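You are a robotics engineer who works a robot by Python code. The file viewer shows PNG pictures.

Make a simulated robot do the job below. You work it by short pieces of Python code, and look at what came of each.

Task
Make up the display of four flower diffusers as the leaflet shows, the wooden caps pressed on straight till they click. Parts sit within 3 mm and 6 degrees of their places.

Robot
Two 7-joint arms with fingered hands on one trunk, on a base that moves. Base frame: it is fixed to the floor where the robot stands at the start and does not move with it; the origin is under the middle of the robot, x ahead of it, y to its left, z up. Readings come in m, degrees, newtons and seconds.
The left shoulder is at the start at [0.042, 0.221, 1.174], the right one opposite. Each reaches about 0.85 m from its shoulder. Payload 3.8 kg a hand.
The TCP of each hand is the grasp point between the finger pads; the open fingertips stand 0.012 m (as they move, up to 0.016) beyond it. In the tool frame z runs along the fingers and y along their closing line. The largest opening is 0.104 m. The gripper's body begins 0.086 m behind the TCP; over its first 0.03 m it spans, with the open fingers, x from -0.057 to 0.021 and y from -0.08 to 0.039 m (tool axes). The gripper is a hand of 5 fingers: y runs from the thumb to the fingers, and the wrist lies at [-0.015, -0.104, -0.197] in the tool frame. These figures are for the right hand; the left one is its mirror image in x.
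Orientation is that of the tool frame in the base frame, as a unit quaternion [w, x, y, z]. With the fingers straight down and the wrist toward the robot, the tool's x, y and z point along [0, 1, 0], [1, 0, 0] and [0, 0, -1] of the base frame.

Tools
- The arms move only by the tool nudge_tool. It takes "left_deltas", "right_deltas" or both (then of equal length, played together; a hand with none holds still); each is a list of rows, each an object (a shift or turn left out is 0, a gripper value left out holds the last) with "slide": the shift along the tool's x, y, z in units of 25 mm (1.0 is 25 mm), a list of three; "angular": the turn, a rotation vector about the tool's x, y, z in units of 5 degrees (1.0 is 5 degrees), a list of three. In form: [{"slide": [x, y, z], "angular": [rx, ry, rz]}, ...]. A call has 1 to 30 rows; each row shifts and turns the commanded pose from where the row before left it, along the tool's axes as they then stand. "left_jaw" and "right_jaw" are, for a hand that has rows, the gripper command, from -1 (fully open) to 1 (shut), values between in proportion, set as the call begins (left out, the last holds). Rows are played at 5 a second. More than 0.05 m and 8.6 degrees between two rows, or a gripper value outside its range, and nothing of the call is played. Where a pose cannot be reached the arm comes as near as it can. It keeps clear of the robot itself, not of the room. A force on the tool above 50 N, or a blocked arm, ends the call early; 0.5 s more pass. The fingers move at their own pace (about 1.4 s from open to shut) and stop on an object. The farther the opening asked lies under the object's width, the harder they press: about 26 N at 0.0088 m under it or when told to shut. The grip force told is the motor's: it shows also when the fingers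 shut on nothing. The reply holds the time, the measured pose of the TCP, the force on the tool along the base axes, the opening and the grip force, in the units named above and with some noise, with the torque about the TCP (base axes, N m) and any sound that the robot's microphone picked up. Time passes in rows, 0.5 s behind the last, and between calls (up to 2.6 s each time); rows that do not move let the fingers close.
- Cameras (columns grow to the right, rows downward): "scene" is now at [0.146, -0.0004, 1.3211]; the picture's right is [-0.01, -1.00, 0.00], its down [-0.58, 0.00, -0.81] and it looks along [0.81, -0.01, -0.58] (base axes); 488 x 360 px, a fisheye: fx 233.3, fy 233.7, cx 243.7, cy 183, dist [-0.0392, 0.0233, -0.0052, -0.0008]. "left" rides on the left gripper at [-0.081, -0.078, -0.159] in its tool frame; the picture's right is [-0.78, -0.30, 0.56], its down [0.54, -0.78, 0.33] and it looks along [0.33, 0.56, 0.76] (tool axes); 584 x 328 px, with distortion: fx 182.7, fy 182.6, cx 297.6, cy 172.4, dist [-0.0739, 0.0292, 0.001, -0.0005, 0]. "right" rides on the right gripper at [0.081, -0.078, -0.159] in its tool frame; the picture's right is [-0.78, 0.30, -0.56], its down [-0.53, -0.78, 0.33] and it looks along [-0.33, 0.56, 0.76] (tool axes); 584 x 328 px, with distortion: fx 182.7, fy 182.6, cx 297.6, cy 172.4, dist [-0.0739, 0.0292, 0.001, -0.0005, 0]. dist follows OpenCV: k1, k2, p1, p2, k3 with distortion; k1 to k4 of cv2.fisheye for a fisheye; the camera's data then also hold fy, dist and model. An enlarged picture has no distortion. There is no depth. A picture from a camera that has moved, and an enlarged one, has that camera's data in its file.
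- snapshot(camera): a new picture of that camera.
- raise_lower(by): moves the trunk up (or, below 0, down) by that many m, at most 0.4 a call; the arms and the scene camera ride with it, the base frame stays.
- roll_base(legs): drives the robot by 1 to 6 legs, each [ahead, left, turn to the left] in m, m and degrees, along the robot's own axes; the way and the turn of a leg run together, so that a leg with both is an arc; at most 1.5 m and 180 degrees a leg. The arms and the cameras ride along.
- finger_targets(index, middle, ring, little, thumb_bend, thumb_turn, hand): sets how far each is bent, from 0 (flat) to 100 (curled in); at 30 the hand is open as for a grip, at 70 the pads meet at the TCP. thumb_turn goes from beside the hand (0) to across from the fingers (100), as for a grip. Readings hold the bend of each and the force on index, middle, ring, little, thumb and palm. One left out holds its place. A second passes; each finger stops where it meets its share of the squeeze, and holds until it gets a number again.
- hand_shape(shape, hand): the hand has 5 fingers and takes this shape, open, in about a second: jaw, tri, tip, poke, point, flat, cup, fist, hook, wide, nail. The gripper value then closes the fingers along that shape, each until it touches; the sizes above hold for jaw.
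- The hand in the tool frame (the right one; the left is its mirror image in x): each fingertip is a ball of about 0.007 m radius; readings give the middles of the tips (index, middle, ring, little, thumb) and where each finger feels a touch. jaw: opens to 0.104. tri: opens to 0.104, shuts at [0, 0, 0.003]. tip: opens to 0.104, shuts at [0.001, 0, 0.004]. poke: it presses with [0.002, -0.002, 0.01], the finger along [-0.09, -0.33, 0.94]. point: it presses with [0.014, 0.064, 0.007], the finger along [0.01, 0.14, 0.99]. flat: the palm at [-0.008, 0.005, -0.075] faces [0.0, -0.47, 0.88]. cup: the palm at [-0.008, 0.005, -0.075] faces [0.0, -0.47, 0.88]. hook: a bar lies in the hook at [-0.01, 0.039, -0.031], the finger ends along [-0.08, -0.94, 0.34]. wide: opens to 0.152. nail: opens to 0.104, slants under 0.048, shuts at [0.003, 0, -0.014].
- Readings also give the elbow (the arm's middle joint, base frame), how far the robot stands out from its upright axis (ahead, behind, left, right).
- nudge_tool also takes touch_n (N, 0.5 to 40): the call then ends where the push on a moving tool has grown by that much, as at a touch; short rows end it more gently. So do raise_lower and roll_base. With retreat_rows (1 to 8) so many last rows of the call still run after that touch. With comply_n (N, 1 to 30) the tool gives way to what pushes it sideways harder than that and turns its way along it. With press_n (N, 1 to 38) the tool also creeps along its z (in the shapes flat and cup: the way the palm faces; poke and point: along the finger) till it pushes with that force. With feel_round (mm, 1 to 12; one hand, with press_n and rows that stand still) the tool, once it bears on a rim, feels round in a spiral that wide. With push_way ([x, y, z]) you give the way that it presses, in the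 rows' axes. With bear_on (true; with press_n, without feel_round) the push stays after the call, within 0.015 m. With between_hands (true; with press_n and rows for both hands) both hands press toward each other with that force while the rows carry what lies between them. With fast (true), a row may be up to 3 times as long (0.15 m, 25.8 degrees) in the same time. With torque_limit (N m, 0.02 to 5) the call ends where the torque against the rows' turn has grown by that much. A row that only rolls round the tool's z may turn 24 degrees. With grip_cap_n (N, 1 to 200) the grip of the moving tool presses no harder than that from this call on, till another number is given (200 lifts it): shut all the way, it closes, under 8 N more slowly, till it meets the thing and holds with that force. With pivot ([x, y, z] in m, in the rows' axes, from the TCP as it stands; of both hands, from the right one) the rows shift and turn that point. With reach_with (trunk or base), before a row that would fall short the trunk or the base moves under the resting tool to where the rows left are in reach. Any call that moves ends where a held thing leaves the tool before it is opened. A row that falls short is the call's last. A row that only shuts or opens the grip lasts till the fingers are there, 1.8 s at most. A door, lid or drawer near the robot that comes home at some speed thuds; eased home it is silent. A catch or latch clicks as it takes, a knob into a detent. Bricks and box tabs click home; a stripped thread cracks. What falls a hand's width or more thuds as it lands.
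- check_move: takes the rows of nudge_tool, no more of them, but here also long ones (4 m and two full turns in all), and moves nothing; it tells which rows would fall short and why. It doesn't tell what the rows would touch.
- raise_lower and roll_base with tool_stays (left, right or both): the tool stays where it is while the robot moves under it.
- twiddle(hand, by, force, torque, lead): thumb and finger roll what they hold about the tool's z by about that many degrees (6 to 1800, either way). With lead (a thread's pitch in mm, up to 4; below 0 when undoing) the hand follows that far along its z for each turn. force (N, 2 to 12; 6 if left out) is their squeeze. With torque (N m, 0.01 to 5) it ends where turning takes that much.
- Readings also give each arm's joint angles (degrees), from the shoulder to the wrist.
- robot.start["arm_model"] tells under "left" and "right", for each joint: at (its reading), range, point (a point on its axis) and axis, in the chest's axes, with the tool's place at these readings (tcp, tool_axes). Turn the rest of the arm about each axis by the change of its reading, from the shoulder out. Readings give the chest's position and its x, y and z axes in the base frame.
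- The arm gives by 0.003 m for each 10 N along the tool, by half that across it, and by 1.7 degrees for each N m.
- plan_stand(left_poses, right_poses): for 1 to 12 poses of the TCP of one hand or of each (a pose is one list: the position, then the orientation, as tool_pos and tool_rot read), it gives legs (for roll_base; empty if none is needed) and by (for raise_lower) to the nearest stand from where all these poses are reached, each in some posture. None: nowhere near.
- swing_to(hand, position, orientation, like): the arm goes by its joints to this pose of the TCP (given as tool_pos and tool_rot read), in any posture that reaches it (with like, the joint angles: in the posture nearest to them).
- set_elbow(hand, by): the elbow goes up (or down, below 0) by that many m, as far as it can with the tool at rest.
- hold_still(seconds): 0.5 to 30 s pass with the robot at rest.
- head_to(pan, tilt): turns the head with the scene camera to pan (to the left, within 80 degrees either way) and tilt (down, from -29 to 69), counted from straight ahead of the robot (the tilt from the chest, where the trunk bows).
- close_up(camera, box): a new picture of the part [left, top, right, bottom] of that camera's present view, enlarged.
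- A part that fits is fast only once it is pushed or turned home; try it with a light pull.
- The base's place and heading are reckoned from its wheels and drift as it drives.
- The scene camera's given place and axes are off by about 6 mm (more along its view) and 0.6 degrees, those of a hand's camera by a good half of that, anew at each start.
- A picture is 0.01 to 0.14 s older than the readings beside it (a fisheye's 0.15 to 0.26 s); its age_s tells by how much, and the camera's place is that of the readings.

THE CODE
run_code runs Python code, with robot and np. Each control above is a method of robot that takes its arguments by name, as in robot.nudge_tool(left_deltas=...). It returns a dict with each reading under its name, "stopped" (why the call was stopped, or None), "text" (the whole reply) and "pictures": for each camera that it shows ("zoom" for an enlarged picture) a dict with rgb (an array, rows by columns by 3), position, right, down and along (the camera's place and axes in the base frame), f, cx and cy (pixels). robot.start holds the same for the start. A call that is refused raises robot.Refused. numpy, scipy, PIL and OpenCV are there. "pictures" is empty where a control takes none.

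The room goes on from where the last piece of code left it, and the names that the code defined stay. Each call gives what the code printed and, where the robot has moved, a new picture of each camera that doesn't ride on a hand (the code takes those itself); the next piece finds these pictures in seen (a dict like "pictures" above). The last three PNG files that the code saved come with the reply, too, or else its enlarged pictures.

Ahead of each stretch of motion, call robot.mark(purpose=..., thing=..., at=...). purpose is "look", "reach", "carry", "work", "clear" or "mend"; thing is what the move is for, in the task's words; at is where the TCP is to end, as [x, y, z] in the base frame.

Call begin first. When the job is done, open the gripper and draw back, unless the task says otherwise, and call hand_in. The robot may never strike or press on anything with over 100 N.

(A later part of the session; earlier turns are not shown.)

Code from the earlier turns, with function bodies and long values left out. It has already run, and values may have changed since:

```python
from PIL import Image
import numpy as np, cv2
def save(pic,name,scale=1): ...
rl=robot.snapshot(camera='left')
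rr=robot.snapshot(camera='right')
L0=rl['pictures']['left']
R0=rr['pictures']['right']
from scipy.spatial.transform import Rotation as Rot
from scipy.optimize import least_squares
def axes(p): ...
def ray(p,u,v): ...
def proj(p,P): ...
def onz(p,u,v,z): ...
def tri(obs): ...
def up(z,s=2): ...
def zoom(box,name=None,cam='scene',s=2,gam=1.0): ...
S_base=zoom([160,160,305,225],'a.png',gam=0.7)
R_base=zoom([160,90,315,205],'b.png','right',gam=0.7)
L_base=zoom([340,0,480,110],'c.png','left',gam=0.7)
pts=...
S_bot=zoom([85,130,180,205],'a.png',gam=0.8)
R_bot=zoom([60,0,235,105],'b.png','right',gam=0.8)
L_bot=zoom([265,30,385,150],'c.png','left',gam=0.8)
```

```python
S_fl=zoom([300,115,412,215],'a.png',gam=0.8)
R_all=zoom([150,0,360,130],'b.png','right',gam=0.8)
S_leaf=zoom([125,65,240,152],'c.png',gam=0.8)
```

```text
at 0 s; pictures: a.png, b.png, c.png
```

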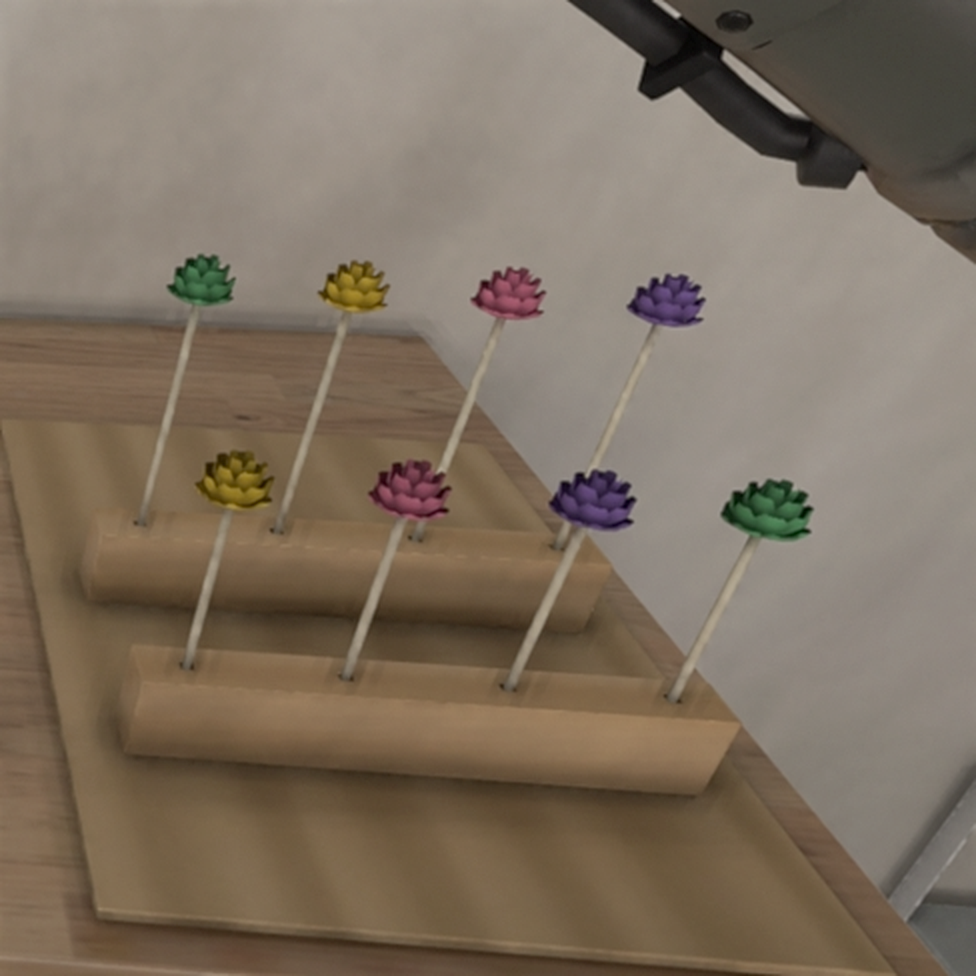

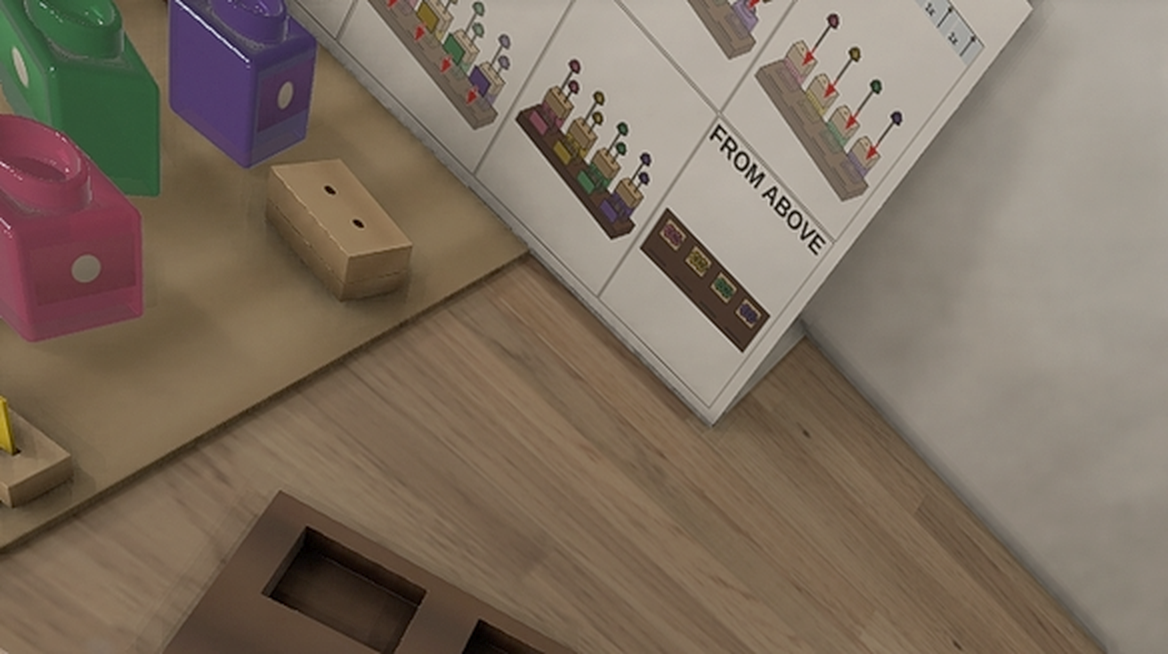

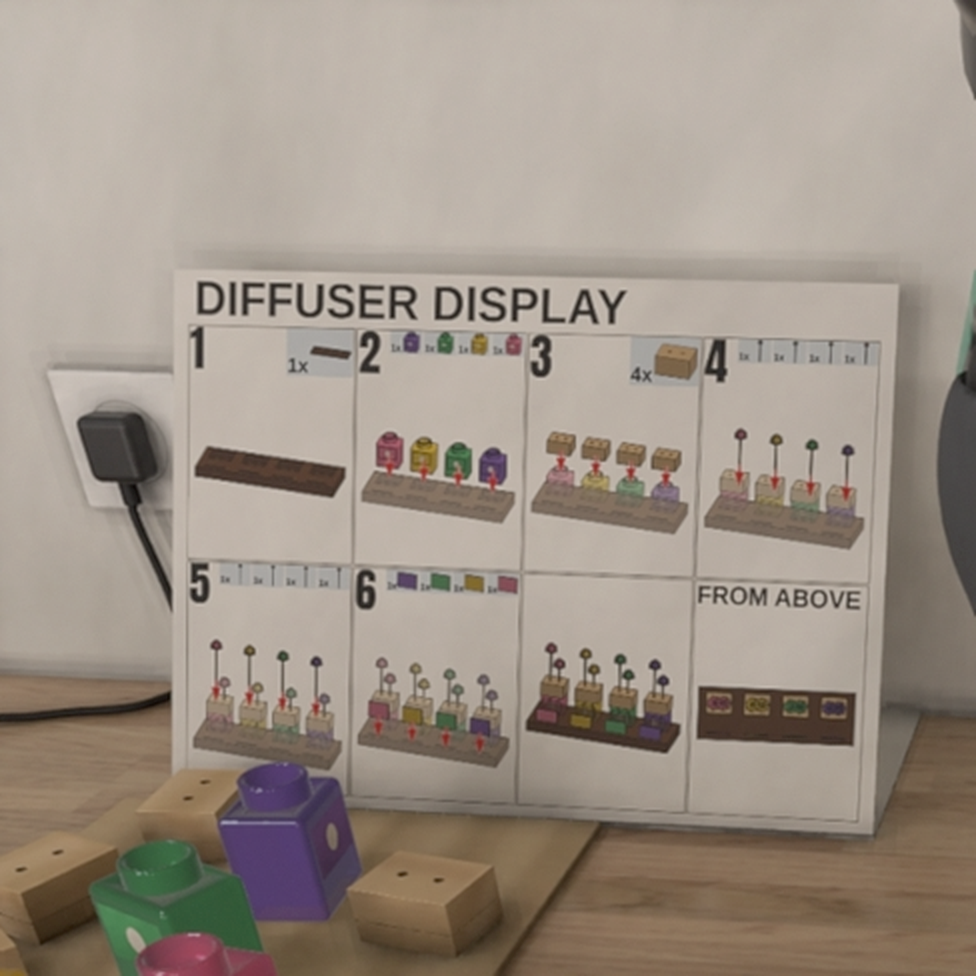

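```python
def tag(p,cam,ep=0,shot=None):
    p['cam']=cam;p['ep']=ep;p['shot']=shot if shot is not None else (cam,tuple(np.round(p['position'],3)));return p
for q in (S_base,S_bot,S_fl,S_leaf): tag(q,'scene')
for q in (R_base,R_bot,R_all): tag(q,'right')
for q in (L_base,L_bot): tag(q,'left')
pts.update({
'capA_h1':[(S_bot,808,397),(R_bot,910,233),(L_bot,572,101)],
'capA_h2':[(S_bot,848,404),(R_bot,946,274),(L_bot,605,78)],
'capB_h1':[(S_bot,574,314),(L_bot,349,214)],
'capB_h2':[(S_bot,592,297),(L_bot,343,198)],
'capC_h1':[(S_bot,391,392),(L_bot,324,328)],
'capC_h2':[(S_bot,431,373),(L_bot,330,305)],
'capD_h2':[(S_bot,324,471),(L_bot,359,383)],
'pink_dot':[(S_bot,639,566),(R_bot,610,330)],
'yel_dot':[(S_bot,378,585),(R_bot,262,120)],
'pur_dot':[(S_bot,731,356),(R_bot,856,116)],
'grn_dot':[(S_bot,515,471),(R_bot,529,81),(L_bot,476,277)],
'lemon_tl':[(S_bot,488,674),(R_bot,341,368),(L_bot,681,336)],
'lemon_tr':[(S_bot,630,681),(R_bot,511,490),(L_bot,787,265)],
'rose_tl':[(S_bot,311,662),(R_bot,98,184),(L_bot,556,422)],
'rose_tr':[(S_bot,449,669),(R_bot,289,322),(L_bot,651,360)],
'lav_tl':[(S_bot,136,649),(L_bot,444,498)],
'lav_tr':[(S_bot,271,656),(L_bot,530,443)],
'mint_tr':[(S_bot,98,644),(L_bot,419,519)],
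'mat_fr':[(S_bot,634,902),(L_bot,919,389)],
'knot1':[(S_base,869,192),(R_base,1116,227)],
'knot2':[(S_base,552,134),(R_all,805,433)],
'leaf_a':[(S_leaf,695,580),(R_all,720,115)],
'leaf_b':[(S_leaf,688,812),(R_all,599,295)],
'leaf_c':[(S_leaf,859,821),(R_all,710,405)],
'leaf_d':[(S_leaf,741,435),(R_all,833,21)],
'leaf_e':[(S_leaf,848,451),(R_all,896,118)],
'leaf_f':[(S_leaf,217,645),(L_bot,257,109)],
'leaf_g':[(S_leaf,317,662),(L_bot,328,56)],
})
CAMS=['scene','left','right']
CAL={c:np.zeros(6) for c in CAMS}; EP={0:np.zeros(3)}; SHOT={}
def corr(p,cal=None,ep=None,shot=None):
    cal=CAL if cal is None else cal; ep=EP if ep is None else ep; shot=SHOT if shot is None else shot
    R=axes(p); c=cal[p['cam']]
    pos=np.array(p['position'])+R@c[3:]; R=R@Rot.from_rotvec(c[:3]).as_matrix()
    s=shot.get(p.get('shot'))
    if s is not None: pos=pos+s[3:]; R=Rot.from_rotvec(s[:3]).as_matrix()@R
    e=ep.get(p['ep'],np.zeros(3)); Z=Rot.from_rotvec([0,0,e[2]]).as_matrix()
    pos=Z@pos+np.array([e[0],e[1],0]); R=Z@R
    q=dict(p); q.update(position=pos,right=R[:,0],down=R[:,1],along=R[:,2]); return q
def ctri(obs): return tri([(corr(p),u,v) for p,u,v in obs])
def conz(p,u,v,z): return onz(corr(p),u,v,z)
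def cproj(p,P): return proj(corr(p),P)
LEVEL=[[k for k in pts if k[0] in 'ps' and k[1].isdigit()]+['TL_back','TL_front','TR_front'],
       [k for k in pts if k.startswith('cap')],[k for k in pts if k.endswith('_dot')],[k for k in pts if k[:3] in('lem','ros','lav','min')],['knot1','knot2','BL_front']]
def BA(pts,level,sig=1.2,verbose=True):
    keys=list(pts); P0=np.array([ctri(pts[k])[0] for k in keys]); idx={k:i for i,k in enumerate(keys)}
    pics={}
    for k in keys:
        for p,u,v in pts[k]: pics.setdefault(id(p),(p,[]))[1].append((idx[k],u,v))
    def res(x):
        cal={c:x[6*i:6*i+6] for i,c in enumerate(CAMS)}; P=x[18:].reshape(-1,3); r=[]
        for p,o in pics.values():
            o=np.array(o); r.append(((proj(corr(p,cal),P[o[:,0].astype(int)])-o[:,1:])/sig).ravel())
        for c in CAMS:
            s=1 if c=='scene' else .6
            r.append(cal[c]/(s*np.array([np.radians(.4)]*3+[.004,.004,.006])))
        for g in level:
            z=P[[idx[k] for k in g],2]; r.append((z-z.mean())/.0004)
        return np.concatenate(r)
    x0=np.concatenate([CAL[c] for c in CAMS]+[P0.ravel()])
    s=least_squares(res,x0,loss='soft_l1',x_scale=0.001)
    for i,c in enumerate(CAMS): CAL[c]=s.x[6*i:6*i+6].copy()
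    if verbose:
        print('rms',np.sqrt(np.mean(s.fun**2)))
        for c in CAMS: print(c,np.degrees(CAL[c][:3]),CAL[c][3:]*1000)
    return {k:s.x[18:].reshape(-1,3)[i] for i,k in enumerate(keys)}
PT=BA(pts,LEVEL)
for k,v in PT.items(): print(k,v)
```

```text
rms 0.5473429254999712
scene [ 0.1337 -0.1359 -0.304 ] [ 4.9575 -3.0137 10.9042]
left [ 0.0098  0.0277 -0.2938] [-1.9354 -0.2276 -0.2837]
right [-0.2922  0.1115  0.1374] [-1.5356  2.3804 -0.1562]
TL_back [0.7045 0.2126 0.9242]
TL_front [0.5919 0.1945 0.9243]
BL_front [0.5916 0.1946 0.901 ]
p1_bl [0.696  0.1934 0.9243]
p1_br [0.7051 0.1356 0.9242]
p1_fr [0.6596 0.1284 0.9243]
p1_fl [0.6506 0.1866 0.9244]
p2_bl [0.7097 0.108  0.9242]
p2_fl [0.664  0.1011 0.9242]
p2_br [0.719  0.0506 0.9242]
p2_fr [0.6729 0.0438 0.9242]
p3_bl [0.7226 0.0232 0.9243]
p3_br [ 0.732  -0.0347  0.9243]
p3_fr [ 0.6867 -0.0418  0.9242]
p3_fl [0.677  0.0162 0.9243]
p4_bl [ 0.7365 -0.062   0.9243]
p4_fl [ 0.6908 -0.0686  0.9243]
p4_fr [ 0.6999 -0.1269  0.9242]
TR_front [ 0.6459 -0.1523  0.9242]
s1_l [0.6088 0.1768 0.9244]
s1_r [0.6172 0.1249 0.9241]
s2_l [0.622  0.0917 0.9244]
s2_r [0.6303 0.04   0.9241]
s3_l [0.6351 0.0067 0.9243]
s3_r [ 0.6437 -0.0452  0.9242]
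s4_l [ 0.649  -0.0786  0.9243]
s4_r [ 0.6573 -0.1303  0.9242]
capA_h1 [0.8873 0.3014 0.9347]
capA_h2 [0.8811 0.2808 0.9347]
capB_h1 [0.978  0.4495 0.9347]
capB_h2 [0.9988 0.4485 0.9348]
capC_h1 [0.8913 0.5    0.9346]
capC_h2 [0.9095 0.4899 0.9346]
capD_h2 [0.8176 0.4928 0.9344]
pink_dot [0.7325 0.3197 0.9406]
yel_dot [0.7183 0.4157 0.9406]
pur_dot [0.9183 0.3469 0.9406]
grn_dot [0.8075 0.4015 0.9406]
lemon_tl [0.6516 0.34   0.9474]
lemon_tr [0.6477 0.2893 0.9472]
rose_tl [0.6585 0.4068 0.9474]
rose_tr [0.6546 0.3561 0.9473]
lav_tl [0.6663 0.4744 0.9474]
lav_tr [0.6611 0.4227 0.9474]
mint_tr [0.6691 0.4904 0.9472]
mat_fr [0.584  0.2746 0.9011]
knot1 [ 0.9928 -0.1933  0.9009]
knot2 [1.0762 0.004  0.901 ]
leaf_a [1.081  0.1709 1.026 ]
leaf_b [1.0226 0.1794 0.9062]
leaf_c [1.0113 0.0766 0.9061]
leaf_d [1.1155 0.1424 1.0982]
leaf_e [1.1051 0.0806 1.0921]
leaf_f [1.0866 0.4635 0.9839]
leaf_g [1.0777 0.4021 0.977 ]
at 0 s; pictures: none, as the robot has not moved
```

```python
print('pink neck',ctri([(S_bot,567,484),(R_bot,543,181),(L_bot,583,210)]))
print('pink bottom near',ctri([(S_bot,618,677),(R_bot,541,420)]))
for nm,uv in dict(pl=(528,661),pn=(618,677),pr=(699,598),yr=(441,620),purn=(728,449),purl=(645,445),purr=(765,392)).items(): print(nm,conz(S_bot,*uv,0.9035))
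for nm,uv in dict(pn=(541,420),pr=(681,388),pl=(442,318),yn=(212,240),yr=(362,193),purn=(808,208),purr=(882,167),purl=(713,130)).items(): print('R',nm,conz(R_bot,*uv,0.9035))
for z in (0.975,0.98):
  for nm,uv in dict(pink=(567,484),yel=(292,508),grn=(541,379),pur=(668,292)).items(): print(nm,conz(S_bot,*uv,z))
print('capA',[conz(S_bot,*uv,0.9347) for uv in [(748,414),(861,428),(908,388),(803,373)]])
print('capA R',[conz(R_bot,*uv,0.9347) for uv in [(837,203),(934,316),(1013,301),(922,196)]])
# flowers
print('rack front bottom',conz(S_fl,124,754,.9035),conz(S_fl,697,795,.9035),'rack back',conz(S_fl,86,600,.9035),conz(S_fl,583,632,.9035))
for z in (0.93,0.935):
  print([conz(S_fl,*uv,z) for uv in [(141,683),(738,723),(606,567)]])
# counter front edge, base front
print('edge',conz(S_base,0,686,.901),conz(S_base,975,770,.901))
tag(R0,'right');tag(L0,'left')
print('base?',[conz(R0,*uv,z) for uv in [(105,284),(200,312)] for z in (0.2,0.3,0.4)])
print('lampL', ray(L0,125,97))
S0=tag(robot.start['pictures']['scene'],'scene')
print('lamp head',ctri([(S0,47,93),(L0,124,94)]),'lamp base',ctri([(S0,91,141),(L0,218,107)]))
```

```text
pink neck (array([0.7381, 0.3414, 0.9748]), [np.float64(0.9), np.float64(1.2), np.float64(0.6)])
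pink bottom near (array([0.7096, 0.3298, 0.9027]), [np.float64(0.4), np.float64(0.4)])
pl [0.719  0.3691 0.9035]
pn [0.7084 0.3287 0.9035]
pr [0.7644 0.3166 0.9035]
yr [0.7476 0.4178 0.9035]
purn [0.8928 0.3486 0.9035]
purl [0.8965 0.3902 0.9035]
purr [0.9522 0.3502 0.9035]
R pn [0.709  0.3297 0.9035]
R pr [0.7611 0.3152 0.9035]
R pl [0.7217 0.3723 0.9035]
R yn [0.694  0.4207 0.9035]
R yr [0.7477 0.418  0.9035]
R purn [0.8932 0.3494 0.9035]
R purr [0.9506 0.35   0.9035]
R purl [0.8938 0.3926 0.9035]
pink [0.7376 0.3401 0.975 ]
yel [0.7192 0.4364 0.975 ]
grn [0.8261 0.3885 0.975 ]
pur [0.9157 0.3675 0.975 ]
pink [0.7292 0.3351 0.98  ]
yel [0.711 0.43  0.98 ]
grn [0.8163 0.3828 0.98  ]
pur [0.9046 0.3621 0.98  ]
capA [array([0.8703, 0.324 , 0.9347]), array([0.8571, 0.268 , 0.9347]), array([0.8968, 0.2568, 0.9347]), array([0.9121, 0.3115, 0.9347])]
capA R [array([0.8715, 0.3249, 0.9347]), array([0.854 , 0.27  , 0.9347]), array([0.8968, 0.257 , 0.9347]), array([0.9128, 0.3115, 0.9347])]
rack front bottom [ 0.6469 -0.2215  0.9035] [ 0.6201 -0.4654  0.9035] rack back [ 0.7718 -0.2357  0.9035] [ 0.7438 -0.4822  0.9035]
[array([ 0.6652, -0.229 ,  0.93  ]), array([ 0.6374, -0.4825,  0.93  ]), array([ 0.7639, -0.4946,  0.93  ])]
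[array([ 0.6586, -0.2261,  0.935 ]), array([ 0.6312, -0.4763,  0.935 ]), array([ 0.7561, -0.4883,  0.935 ])]
edge [0.5674 0.2122 0.901 ] [ 0.5262 -0.1551  0.901 ]
base? [array([0.2219, 0.191 , 0.2   ]), array([0.2387, 0.18  , 0.3   ]), array([0.2555, 0.169 , 0.4   ]), array([ 0.2142, -0.2108,  0.2   ]), array([ 0.2317, -0.1859,  0.3   ]), array([ 0.2492, -0.1611,  0.4   ])]
lampL (array([0.2884, 0.389 , 1.2721]), array([ 0.8065,  0.5896, -0.0445]))
lamp head (array([0.9591, 0.8747, 1.2401]), [np.float64(1.3), np.float64(1.3)]) lamp base (array([1.1383, 0.815 , 0.9142]), [np.float64(16.0), np.float64(16.0)])
at 0 s; pictures: none, as the robot has not moved
```

```python
R_b=tag(zoom([0,200,290,328],'a.png','right',gam=0.7),'right')
L_b=tag(zoom([380,130,584,328],'b.png','left',gam=0.7),'left')
S_c=tag(zoom([130,215,400,345],'c.png',gam=0.7),'scene')
```

```text
at 0 s; pictures: a.png, b.png, c.png
```

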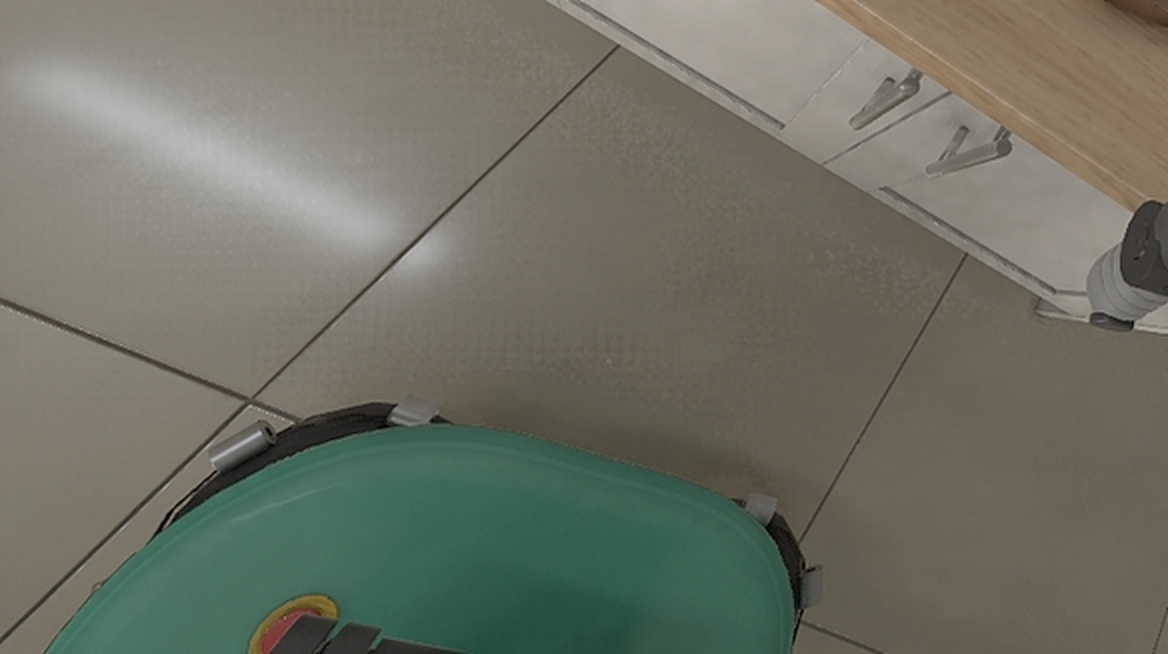

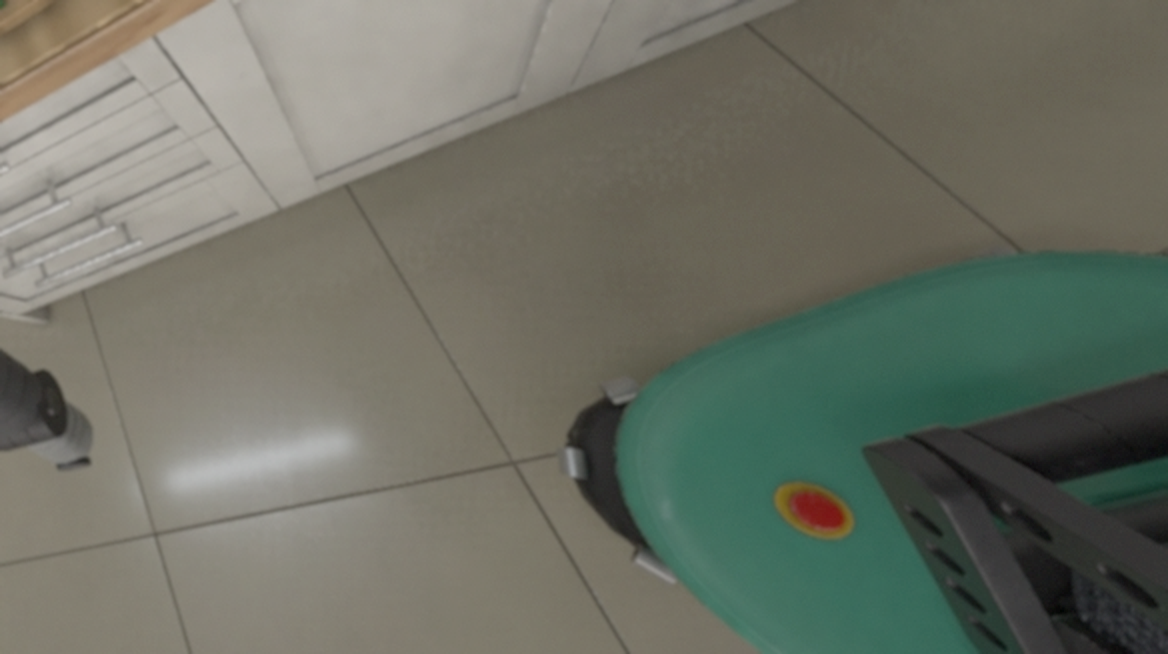

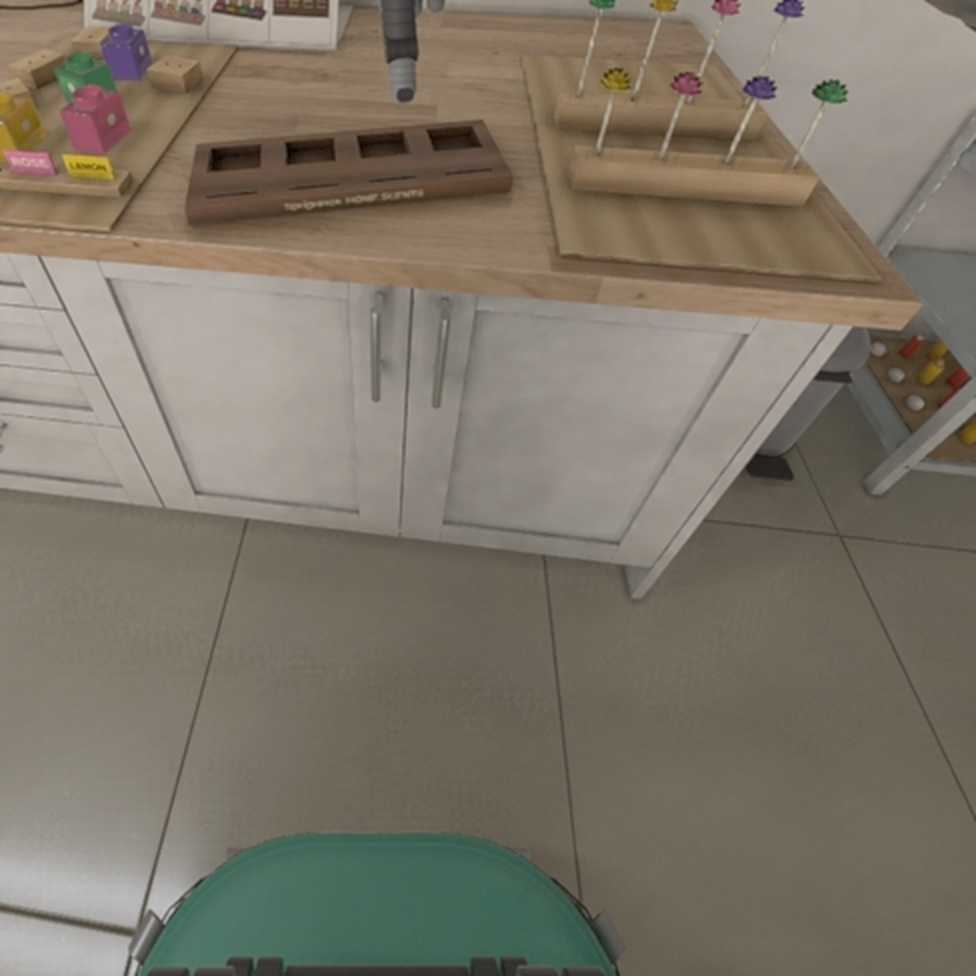

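```python
print('door bottom mid',ctri([(S_c,400,536),(R_b,823,163),(L_b,571,90)]))
print('door bottom left',ctri([(S_c,163,506),(L_b,279,209)]))
print('handle',ctri([(S_c,376,400),(R_b,855,124)]),ctri([(S_c,378,310),(R_b,911,88)]))
print('roller',ctri([(R_b,413,408),(L_b,620,388)]),ctri([(R_b,243,446),(L_b,572,461),(S_c,146,935)]))
for z in (0.15,0.2,0.25,0.3): print(conz(S_c,378,833,z),conz(R_b,620,463,z),conz(L_b,850,293,z))
def Rz(a): return Rot.from_euler('z',a,degrees=True).as_matrix()
R_DOWN=np.array([[0,1,0],[1,0,0],[0,0,-1.]]).T
def Rtool(yaw,tx=0,ty=0):
    # yaw of closing line; tx, ty: turns about the tool's own x and y
    return Rz(yaw)@R_DOWN@Rot.from_euler('y',ty,degrees=True).as_matrix()@Rot.from_euler('x',tx,degrees=True).as_matrix()
def quat(R):
    q=Rot.from_matrix(R).as_quat(); return [q[3],q[0],q[1],q[2]]
def q2R(q): return Rot.from_quat([q[1],q[2],q[3],q[0]]).as_matrix()
def pose(p,R): return [float(a) for a in list(p)+quat(R)]
print(Rtool(90,0,-25)[:,2],Rtool(0,-25,0)[:,2])
for ty in (0,-25):
  lp=[pose([.738,.342,.945],Rtool(75,0,ty)),pose([.722,.44,.945],Rtool(87,0,ty)),pose([.921,.371,.945],Rtool(90,0,ty)),pose([.826,.389,.945],Rtool(-35)),
    pose([.678,.161,.95],Rtool(9,0,ty)),pose([.718,-.095,.95],Rtool(9,0,ty)),pose([.988,.449,.92],Rtool(87,0,ty)),pose([.9,.495,.92],Rtool(61,0,ty))]
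  try: print(robot.plan_stand(left_poses=lp))
  except Exception as e: print(e)
```

```text
door bottom mid (array([ 0.588 , -0.0435,  0.1294]), [np.float64(2.4), np.float64(3.4), np.float64(2.0)])
door bottom left (array([0.6366, 0.4067, 0.1231]), [np.float64(0.7), np.float64(0.7)])
handle (array([ 0.5508, -0.0009,  0.6388]), [np.float64(0.2), np.float64(0.2)]) (array([ 0.5494, -0.0027,  0.816 ]), [np.float64(1.0), np.float64(1.0)])
roller (array([0.2215, 0.1797, 0.1382]), [np.float64(2.0), np.float64(2.0)]) (array([0.162 , 0.2775, 0.1255]), [np.float64(0.3), np.float64(0.2), np.float64(0.4)])
[ 0.239 -0.005  0.15 ] [ 0.2277 -0.0203  0.15  ] [ 0.2345 -0.0661  0.15  ]
[ 0.2354 -0.0051  0.2   ] [ 0.2355 -0.0165  0.2   ] [ 0.237  -0.0458  0.2   ]
[ 0.2319 -0.0051  0.25  ] [ 0.2433 -0.0128  0.25  ] [ 0.2394 -0.0255  0.25  ]
[ 0.2284 -0.0051  0.3   ] [ 0.2511 -0.009   0.3   ] [ 0.2418 -0.0051  0.3   ]
[ 0.4226 -0.     -0.9063] [ 0.4226  0.     -0.9063]
{'stopped': None, 'text': 'legs: [[0.225, 0.075, 0.0], [0.0, 0.0, -30.0]]\nby: -0.2', 'legs': [[0.225, 0.075, 0.0], [0.0, 0.0, -30.0]], 'by': -0.2, 'pictures': {}}
{'stopped': None, 'text': 'legs: [[0.225, 0.0, 0.0], [0.0, 0.0, -15.0]]\nby: -0.2', 'legs': [[0.225, 0.0, 0.0], [0.0, 0.0, -15.0]], 'by': -0.2, 'pictures': {}}
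at 0 s; pictures: scene
```

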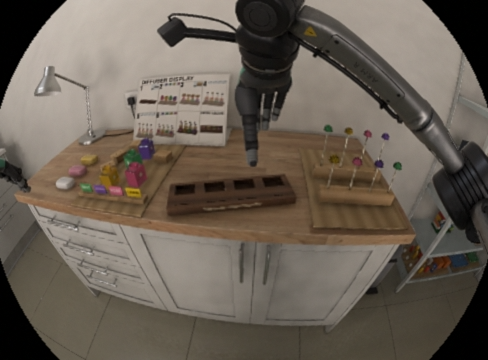

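```python
AM=robot.start['arm_model']
def rodr(a,t):
    K=np.array([[0,-a[2],a[1]],[a[2],0,-a[0]],[-a[1],a[0],0]]); return np.eye(3)+np.sin(t)*K+(1-np.cos(t))*K@K
for h in AM:
    m=AM[h]; m['A']=np.array(m['axis'])/np.linalg.norm(m['axis'],axis=1)[:,None]; m['P']=np.array(m['point']); m['rg']=np.array(m['range']); m['q0']=np.array(m['at'])
def fk(h,q,full=False):
    m=AM[h]; R=np.eye(3); t=np.zeros(3); ax=[];pp=[]
    for i in range(7):
        a=m['A'][i];p=m['P'][i]; ax.append(R@a); pp.append(R@p+t)
        Ri=rodr(a,np.radians(q[i]-m['q0'][i])); t=R@(p-Ri@p)+t; R=R@Ri
    P=R@np.array(m['tcp'])+t; T=R@np.array(m['tool_axes']).T
    return (P,T,np.array(ax),np.array(pp)) if full else (P,T)
def ik(h,P,T,chest,q0,it=60,mid=0.05):
    cp,cR=chest; P=cR.T@(np.array(P)-cp); T=cR.T@T; q=np.array(q0,float); rg=AM[h]['rg']; c=rg.mean(1); w=(rg[:,1]-rg[:,0])/2
    for k in range(it):
        p,R,ax,pp=fk(h,q,True); e=np.r_[P-p,0.3*Rot.from_matrix(T@R.T).as_rotvec()]
        J=np.r_[np.cross(ax,p-pp).T,0.3*ax.T]; Ji=J.T@np.linalg.inv(J@J.T+1e-4*np.eye(6))
        g=-((q-c)/w)**5
        dq=Ji@e+(np.eye(7)-Ji@J)@g*mid*(k<it-10)*4
        n=np.abs(dq).max(); dq*=min(1,0.3/max(n,1e-9)); q=np.clip(q+np.degrees(dq),rg[:,0],rg[:,1])
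    p,R,ax,pp=fk(h,q,True)
    return q,np.linalg.norm(P-p)*1000,np.degrees(Rot.from_matrix(T@R.T).magnitude()),cR@pp[3]+cp
C0=(np.array(robot.start['chest position']),np.array(robot.start['chest axes']).T)
def chest_at(x,y,yaw,dz=0): return (Rz(yaw)@C0[0]+np.array([x,y,dz]),Rz(yaw)@C0[1])
ch=chest_at(0.27,0.08,-6)
qL=robot.start['left_joint angles']
def show(h,name,p,R,ch,q0):
    q,e,a,el=ik(h,p,R,ch,q0); print(f'{name:14s}',np.round(q).astype(int),round(e,1),round(a,1),np.round(el,2)); return q
for ty in (0,-15,-25):
  print('ty',ty)
  for nm,p,yaw in [('pink',[.738,.342,.945],75),('yel',[.722,.44,.945],87),('pur',[.921,.371,.945],90),('grn',[.826,.389,.945],-35),('p1',[.678,.161,.95],9),('p4',[.718,-.095,.95],9),('capB',[.988,.449,.92],87),('capC',[.9,.495,.92],61)]:
    show('left',nm,p,Rtool(yaw,0,ty),ch,qL)
print('long grips')
for nm,p,yaw in [('pink',[.738,.342,.945],-15),('pur',[.921,.371,.945],0),('p1',[.678,.161,.95],-81),('p4',[.718,-.095,.95],-81),('capB',[.988,.449,.92],-3),('capB',[.988,.449,.92],-93)]:
    show('left',nm,p,Rtool(yaw),ch,qL)
```

```text
ty 0
pink           [ 100   62 -100  119   63 -111  135] 0.0 0.0 [0.52 0.52 1.18]
yel            [  81   76  -79  118   57 -114  129] 0.0 0.0 [0.46 0.56 1.15]
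pur            [-66 147  52  58  86 -91 122] 42.8 5.1 [0.6  0.41 1.23]
grn            [ 33  69 -20  99  82 -65 -14] 0.0 0.0 [0.44 0.56 1.09]
p1             [ 85  53 -85 139  46 -99  97] 0.0 0.0 [0.55 0.49 1.14]
p4             [-66 147  76 106  65 -90 120] 245.3 30.3 [0.6  0.4  1.25]
capB           [-66 147  42  23 100 -79  98] 188.8 21.2 [0.6  0.41 1.23]
capC           [ 60  54 -45  79  30 -92  78] 0.0 0.0 [0.52 0.5  1.08]
ty -15
pink           [  67   68  -67  130   43 -112  137] 0.0 0.0 [0.48 0.54 1.12]
yel            [  37   80  -36  129   44 -109  136] 0.0 0.0 [0.42 0.57 1.13]
pur            [  61   32  -39   77   10 -112  111] 0.0 0.0 [0.57 0.41 1.04]
grn            [ 38  64 -20  87  94 -73 -19] 0.0 0.0 [0.46 0.54 1.07]
p1             [ 51  60 -54 144  36 -89  91] 3.2 0.5 [0.49 0.52 1.07]
p4             [ 82   9 -83 102  37 -94 108] 0.0 0.0 [0.62 0.28 1.1 ]
capB           [ 68  27 -33  49   3 -91  98] 0.0 0.0 [0.59 0.39 1.07]
capC           [ 43  58 -28  90  30 -82  85] 0.0 0.0 [0.48 0.52 1.06]
ty -25
pink           [  23   55  -23  136   16 -115  123] 0.3 0.1 [0.43 0.52 1.01]
yel            [   5   31    8  135   -7 -115   96] 0.0 0.0 [0.37 0.45 0.93]
pur            [  47   24  -21   86  -11 -107  106] 0.0 0.0 [0.54 0.38 0.99]
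grn            [ 42  61 -21  78 100 -78 -21] 0.0 0.0 [0.47 0.53 1.07]
p1             [ 25  60 -31 144  33 -80  87] 20.6 2.8 [0.44 0.53 1.03]
p4             [ 66  12 -73 108  23 -92 104] 0.0 0.0 [0.59 0.3  1.04]
capB           [ 56  28 -23  63  -4 -88 102] 0.0 0.0 [0.57 0.4  1.03]
capC           [ 28  54 -10  95  25 -76  86] 0.0 0.0 [0.45 0.52 1.02]
long grips
pink           [ -5  74  12 129  60 -66  28] 0.0 0.0 [0.38 0.57 1.09]
pur            [ 57  54 -40  87  50 -71  27] 0.0 0.0 [0.52 0.5  1.07]
p1             [ 48  59 -41 124  88 -72 -23] 0.0 0.0 [0.49 0.52 1.07]
p4             [ 74  15 -69  91  72 -68  -6] 0.0 0.0 [0.61 0.31 1.07]
capB           [ 65  43 -34  54  52 -63  -1] 0.0 0.0 [0.56 0.46 1.08]
capB           [  84   34  -36   21   72 -103 -104] 96.1 6.8 [0.6  0.42 1.14]
at 0 s; pictures: none, as the robot has not moved
```

```python
print('knee',ctri([(S_c,232,958),(L_b,912,434),(R_b,300,614)]))
print(rl.keys())
from scipy.spatial.transform import Slerp
ST=dict(robot.start)
def upd(r,show=True):
    for k,v in r.items():
        if k not in('pictures','text'): ST[k]=v
    return r
def tcp(h): return np.array(ST[h+'_tool_pos'],float),q2R(ST[h+'_tool_rot'])
def chest(): return (np.array(ST['chest position']),np.array(ST['chest axes']).T)
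def dense(p0,R0,wps,blend=0.04):
    P=[np.array(p0,float)]+[np.array(w[0],float) for w in wps]; Rs=[R0]+[w[1] for w in wps]
    n=len(P)-1; sl=Slerp(np.arange(n+1),Rot.from_matrix(Rs))
    L=[max(np.linalg.norm(P[i+1]-P[i]),1e-6) for i in range(n)]
    def lin(s):
        i=min(int(s),n-1); return P[i]+(s-i)*(P[i+1]-P[i])
    out=[];s0=0.
    for i in range(1,n+1):
        if i<n:
            b=wps[i-1][2] if len(wps[i-1])>2 else blend
            a=min(b/L[i-1],0.5); c=min(b/L[i],0.5)
            for s in np.linspace(s0,i-a,40,endpoint=False): out.append((lin(s),sl(s)))
            Ra,Rb,Rc=sl(i-a),sl(i),sl(i+c)
            for t in np.linspace(0,1,30,endpoint=False):
                r1=Ra*Rot.from_rotvec(t*(Ra.inv()*Rb).as_rotvec()); r2=Rb*Rot.from_rotvec(t*(Rb.inv()*Rc).as_rotvec())
                out.append(((1-t)**2*lin(i-a)+2*t*(1-t)*P[i]+t*t*lin(i+c),r1*Rot.from_rotvec(t*(r1.inv()*r2).as_rotvec())))
            s0=i+c
        else:
            for s in np.linspace(s0,n,40): out.append((lin(s),sl(s)))
    return np.array([o[0] for o in out]),Rot.concatenate([o[1] for o in out])
def sample(p0,R0,wps,v=0.04,w=7.5,n=None,blend=0.04,ramp=(3,3)):
    P,R=dense(p0,R0,wps,blend)
    d=np.maximum(np.linalg.norm(np.diff(P,axis=0),axis=1)/v,np.degrees((R[:-1].inv()*R[1:]).magnitude())/w)+1e-9
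    s=np.r_[0,np.cumsum(d)]
    def prof(n): 
        k=np.arange(n); return np.minimum(1,np.minimum((k+1)/(ramp[0]+.001),(n-k)/(ramp[1]+.001)))
    if n is None:
        n=1
        while prof(n).sum()<s[-1]: n+=1
    t=np.cumsum(prof(n)); t=np.minimum(t/t[-1]*s[-1],s[-1])
    Pn=np.stack([np.interp(t,s,P[:,i]) for i in range(3)],1); Rn=Slerp(s,R)(t)
    return [(Pn[i],Rn[i].as_matrix()) for i in range(n)]
def torows(p,R,seq):
    rows=[]
    for P,T in seq:
        rows.append({'slide':[float(a) for a in R.T@(P-p)/0.025],'angular':[float(a) for a in np.degrees(Rot.from_matrix(R.T@T).as_rotvec())/5]}); p,R=P,T
    return rows
def plan(h,wps,**k):
    p,R=tcp(h); return torows(p,R,sample(p,R,wps,**k))
def rep(r,h):
    p,R=tcp(h); e=Rot.from_matrix(R@R_DOWN.T).as_euler('xyz',degrees=True)
    print('t',r.get('time'),'stopped:',r.get('stopped'),'|',h,p,'rpy',np.round(e,2),'F',ST[h+'_contact_force'],'T',ST[h+'_wrist_torque'],'w',ST[h+'_width'],'g',ST[h+'_gripper_force'],'ff',ST[h+'_finger forces'],'q',np.round(ST[h+'_joint angles']).astype(int),'elbow',ST[h+'_elbow'],'chest',ST['chest position'])
    known=set(robot.start.keys())
    for k in r:
        if k not in known: print('  ',k,':',r[k])
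print(len(plan('left',[([.6,.4,1.1],Rtool(-30)),([.6,.4,1.0],Rtool(-30))])))
```

```text
knee (array([0.1563, 0.1189, 0.4788]), [np.float64(7.5), np.float64(5.5), np.float64(9.9)])
dict_keys(['stopped', 'text', 'taken', 'pictures'])
11
at 0 s; pictures: none, as the robot has not moved
```

```python
robot.mark(purpose='reach',thing='bottles on the counter',at=[0.665,0.50,1.115])
r=upd(robot.roll_base(legs=[[0.246,0.085,-6]])); print(r['text'])
```

```text
time: 3.0
left_tool_pos: [0.6692, 0.4989, 1.1146]
left_tool_rot: [0.0, 0.744, 0.668, -0.001]
left_contact_force: [0.1, -0.1, 0.7]
left_wrist_torque: [0.01, -0.02, 0.01]
left_width: 0.1038
left_gripper_force: 0.1
left_shape: jaw
left_bend: [30.0, 30.0, 30.0, 30.0, 30.0, 97.0]
left_finger forces: [0.0, 0.0, 0.0, 0.0, 0.1, 0.0]
left_fingertips: [[-0.0061, 0.059, 0.003], [0.0106, 0.0588, 0.0037], [0.0275, 0.0602, 0.0002], [0.0431, 0.0574, -0.0183], [0.001, -0.059, 0.0023]]
left_joint angles: [3.1, 62.3, 50.5, 118.2, 74.4, -105.2, 6.1]
left_elbow: [0.3566, 0.5532, 1.056]
right_tool_pos: [0.7418, 0.0034, 1.1626]
right_tool_rot: [-0.001, 0.743, 0.669, -0.001]
right_contact_force: [-0.1, 0.1, 0.0]
right_wrist_torque: [0.0, -0.01, -0.02]
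right_width: 0.1035
right_gripper_force: 0.0
right_shape: jaw
right_bend: [30.0, 30.0, 30.0, 30.0, 30.0, 97.0]
right_finger forces: [0.0, 0.0, 0.0, 0.0, 0.1, 0.1]
right_fingertips: [[0.0065, 0.0581, 0.0031], [-0.0114, 0.0589, 0.0039], [-0.0275, 0.0594, -0.0002], [-0.0425, 0.0571, -0.0192], [0.0005, -0.059, 0.0021]]
right_joint angles: [99.0, 22.5, -61.1, 102.0, -119.5, 108.2, -113.5]
right_elbow: [0.5385, -0.2718, 1.2002]
trunk travel left (down, up): [-0.25, 0.206]
robot x, y, heading: [0.2502, 0.0688, -6.4]
stands out: [0.569, 0.391, 0.554, 0.379]
chest position: [0.256, 0.0697, 1.1779]
chest axes: [[0.988, -0.1043, -0.1137], [0.1049, 0.9945, -0.0004], [0.1131, -0.0115, 0.9935]]
head pan, tilt: [-0.3, 29.0]
at 3 s; pictures: scene
```

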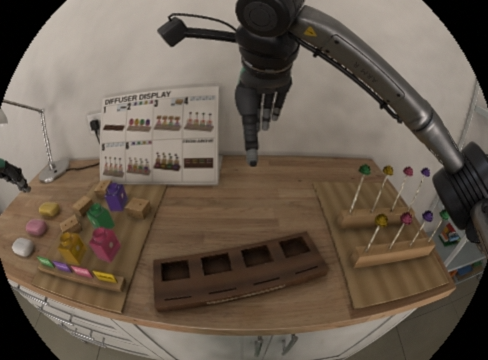

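```python
EPOCH=1; EP[1]=np.zeros(3)
VIEW={}
def snap(cam):
    p=robot.snapshot(camera=cam)['pictures'][cam]; tag(p,cam,EPOCH,(cam,ST['time'])); VIEW[cam]=p; return p
def zat(cam,P,half,name=None,s=2,gam=0.8):
    # enlarged picture round the world point P, about +-half metres
    p=VIEW[cam]; c=corr(p); P=np.array(P,float); uv=proj(c,P)[0]
    h=max(half/np.linalg.norm(P-c['position'])*p['f'],12); H,W=p['rgb'].shape[:2]
    box=[max(0,uv[0]-h),max(0,uv[1]-h),min(W,uv[0]+h),min(H,uv[1]+h)]
    z=zoom(box,name,cam,s,gam); return tag(z,cam,EPOCH,p['shot'])
for c in CAMS: snap(c)
print({k:v for k,v in VIEW['left'].items() if k!='rgb'})
S1_base=zat('scene',[.67,.03,.924],.2,'a.png',gam=.7)
save(VIEW['left'],'b.png',2);save(VIEW['right'],'c.png',2)
```

```text
{'position': array([0.5811, 0.4264, 1.2716]), 'right': array([-0.3757, -0.742 , -0.5554]), 'down': array([-0.7177,  0.612 , -0.3322]), 'along': array([ 0.5864,  0.2737, -0.7624]), 'f': 182.7, 'cx': 297.6, 'cy': 172.4, 'fy': 182.6, 'dist': array([-0.0739,  0.0292,  0.001 , -0.0005,  0.    ]), 'model': 'radial', 'age_s': 0.077, 'cam': 'left', 'ep': 1, 'shot': ('left', 3.0)}
at 3 s; pictures: a.png, b.png, c.png
```

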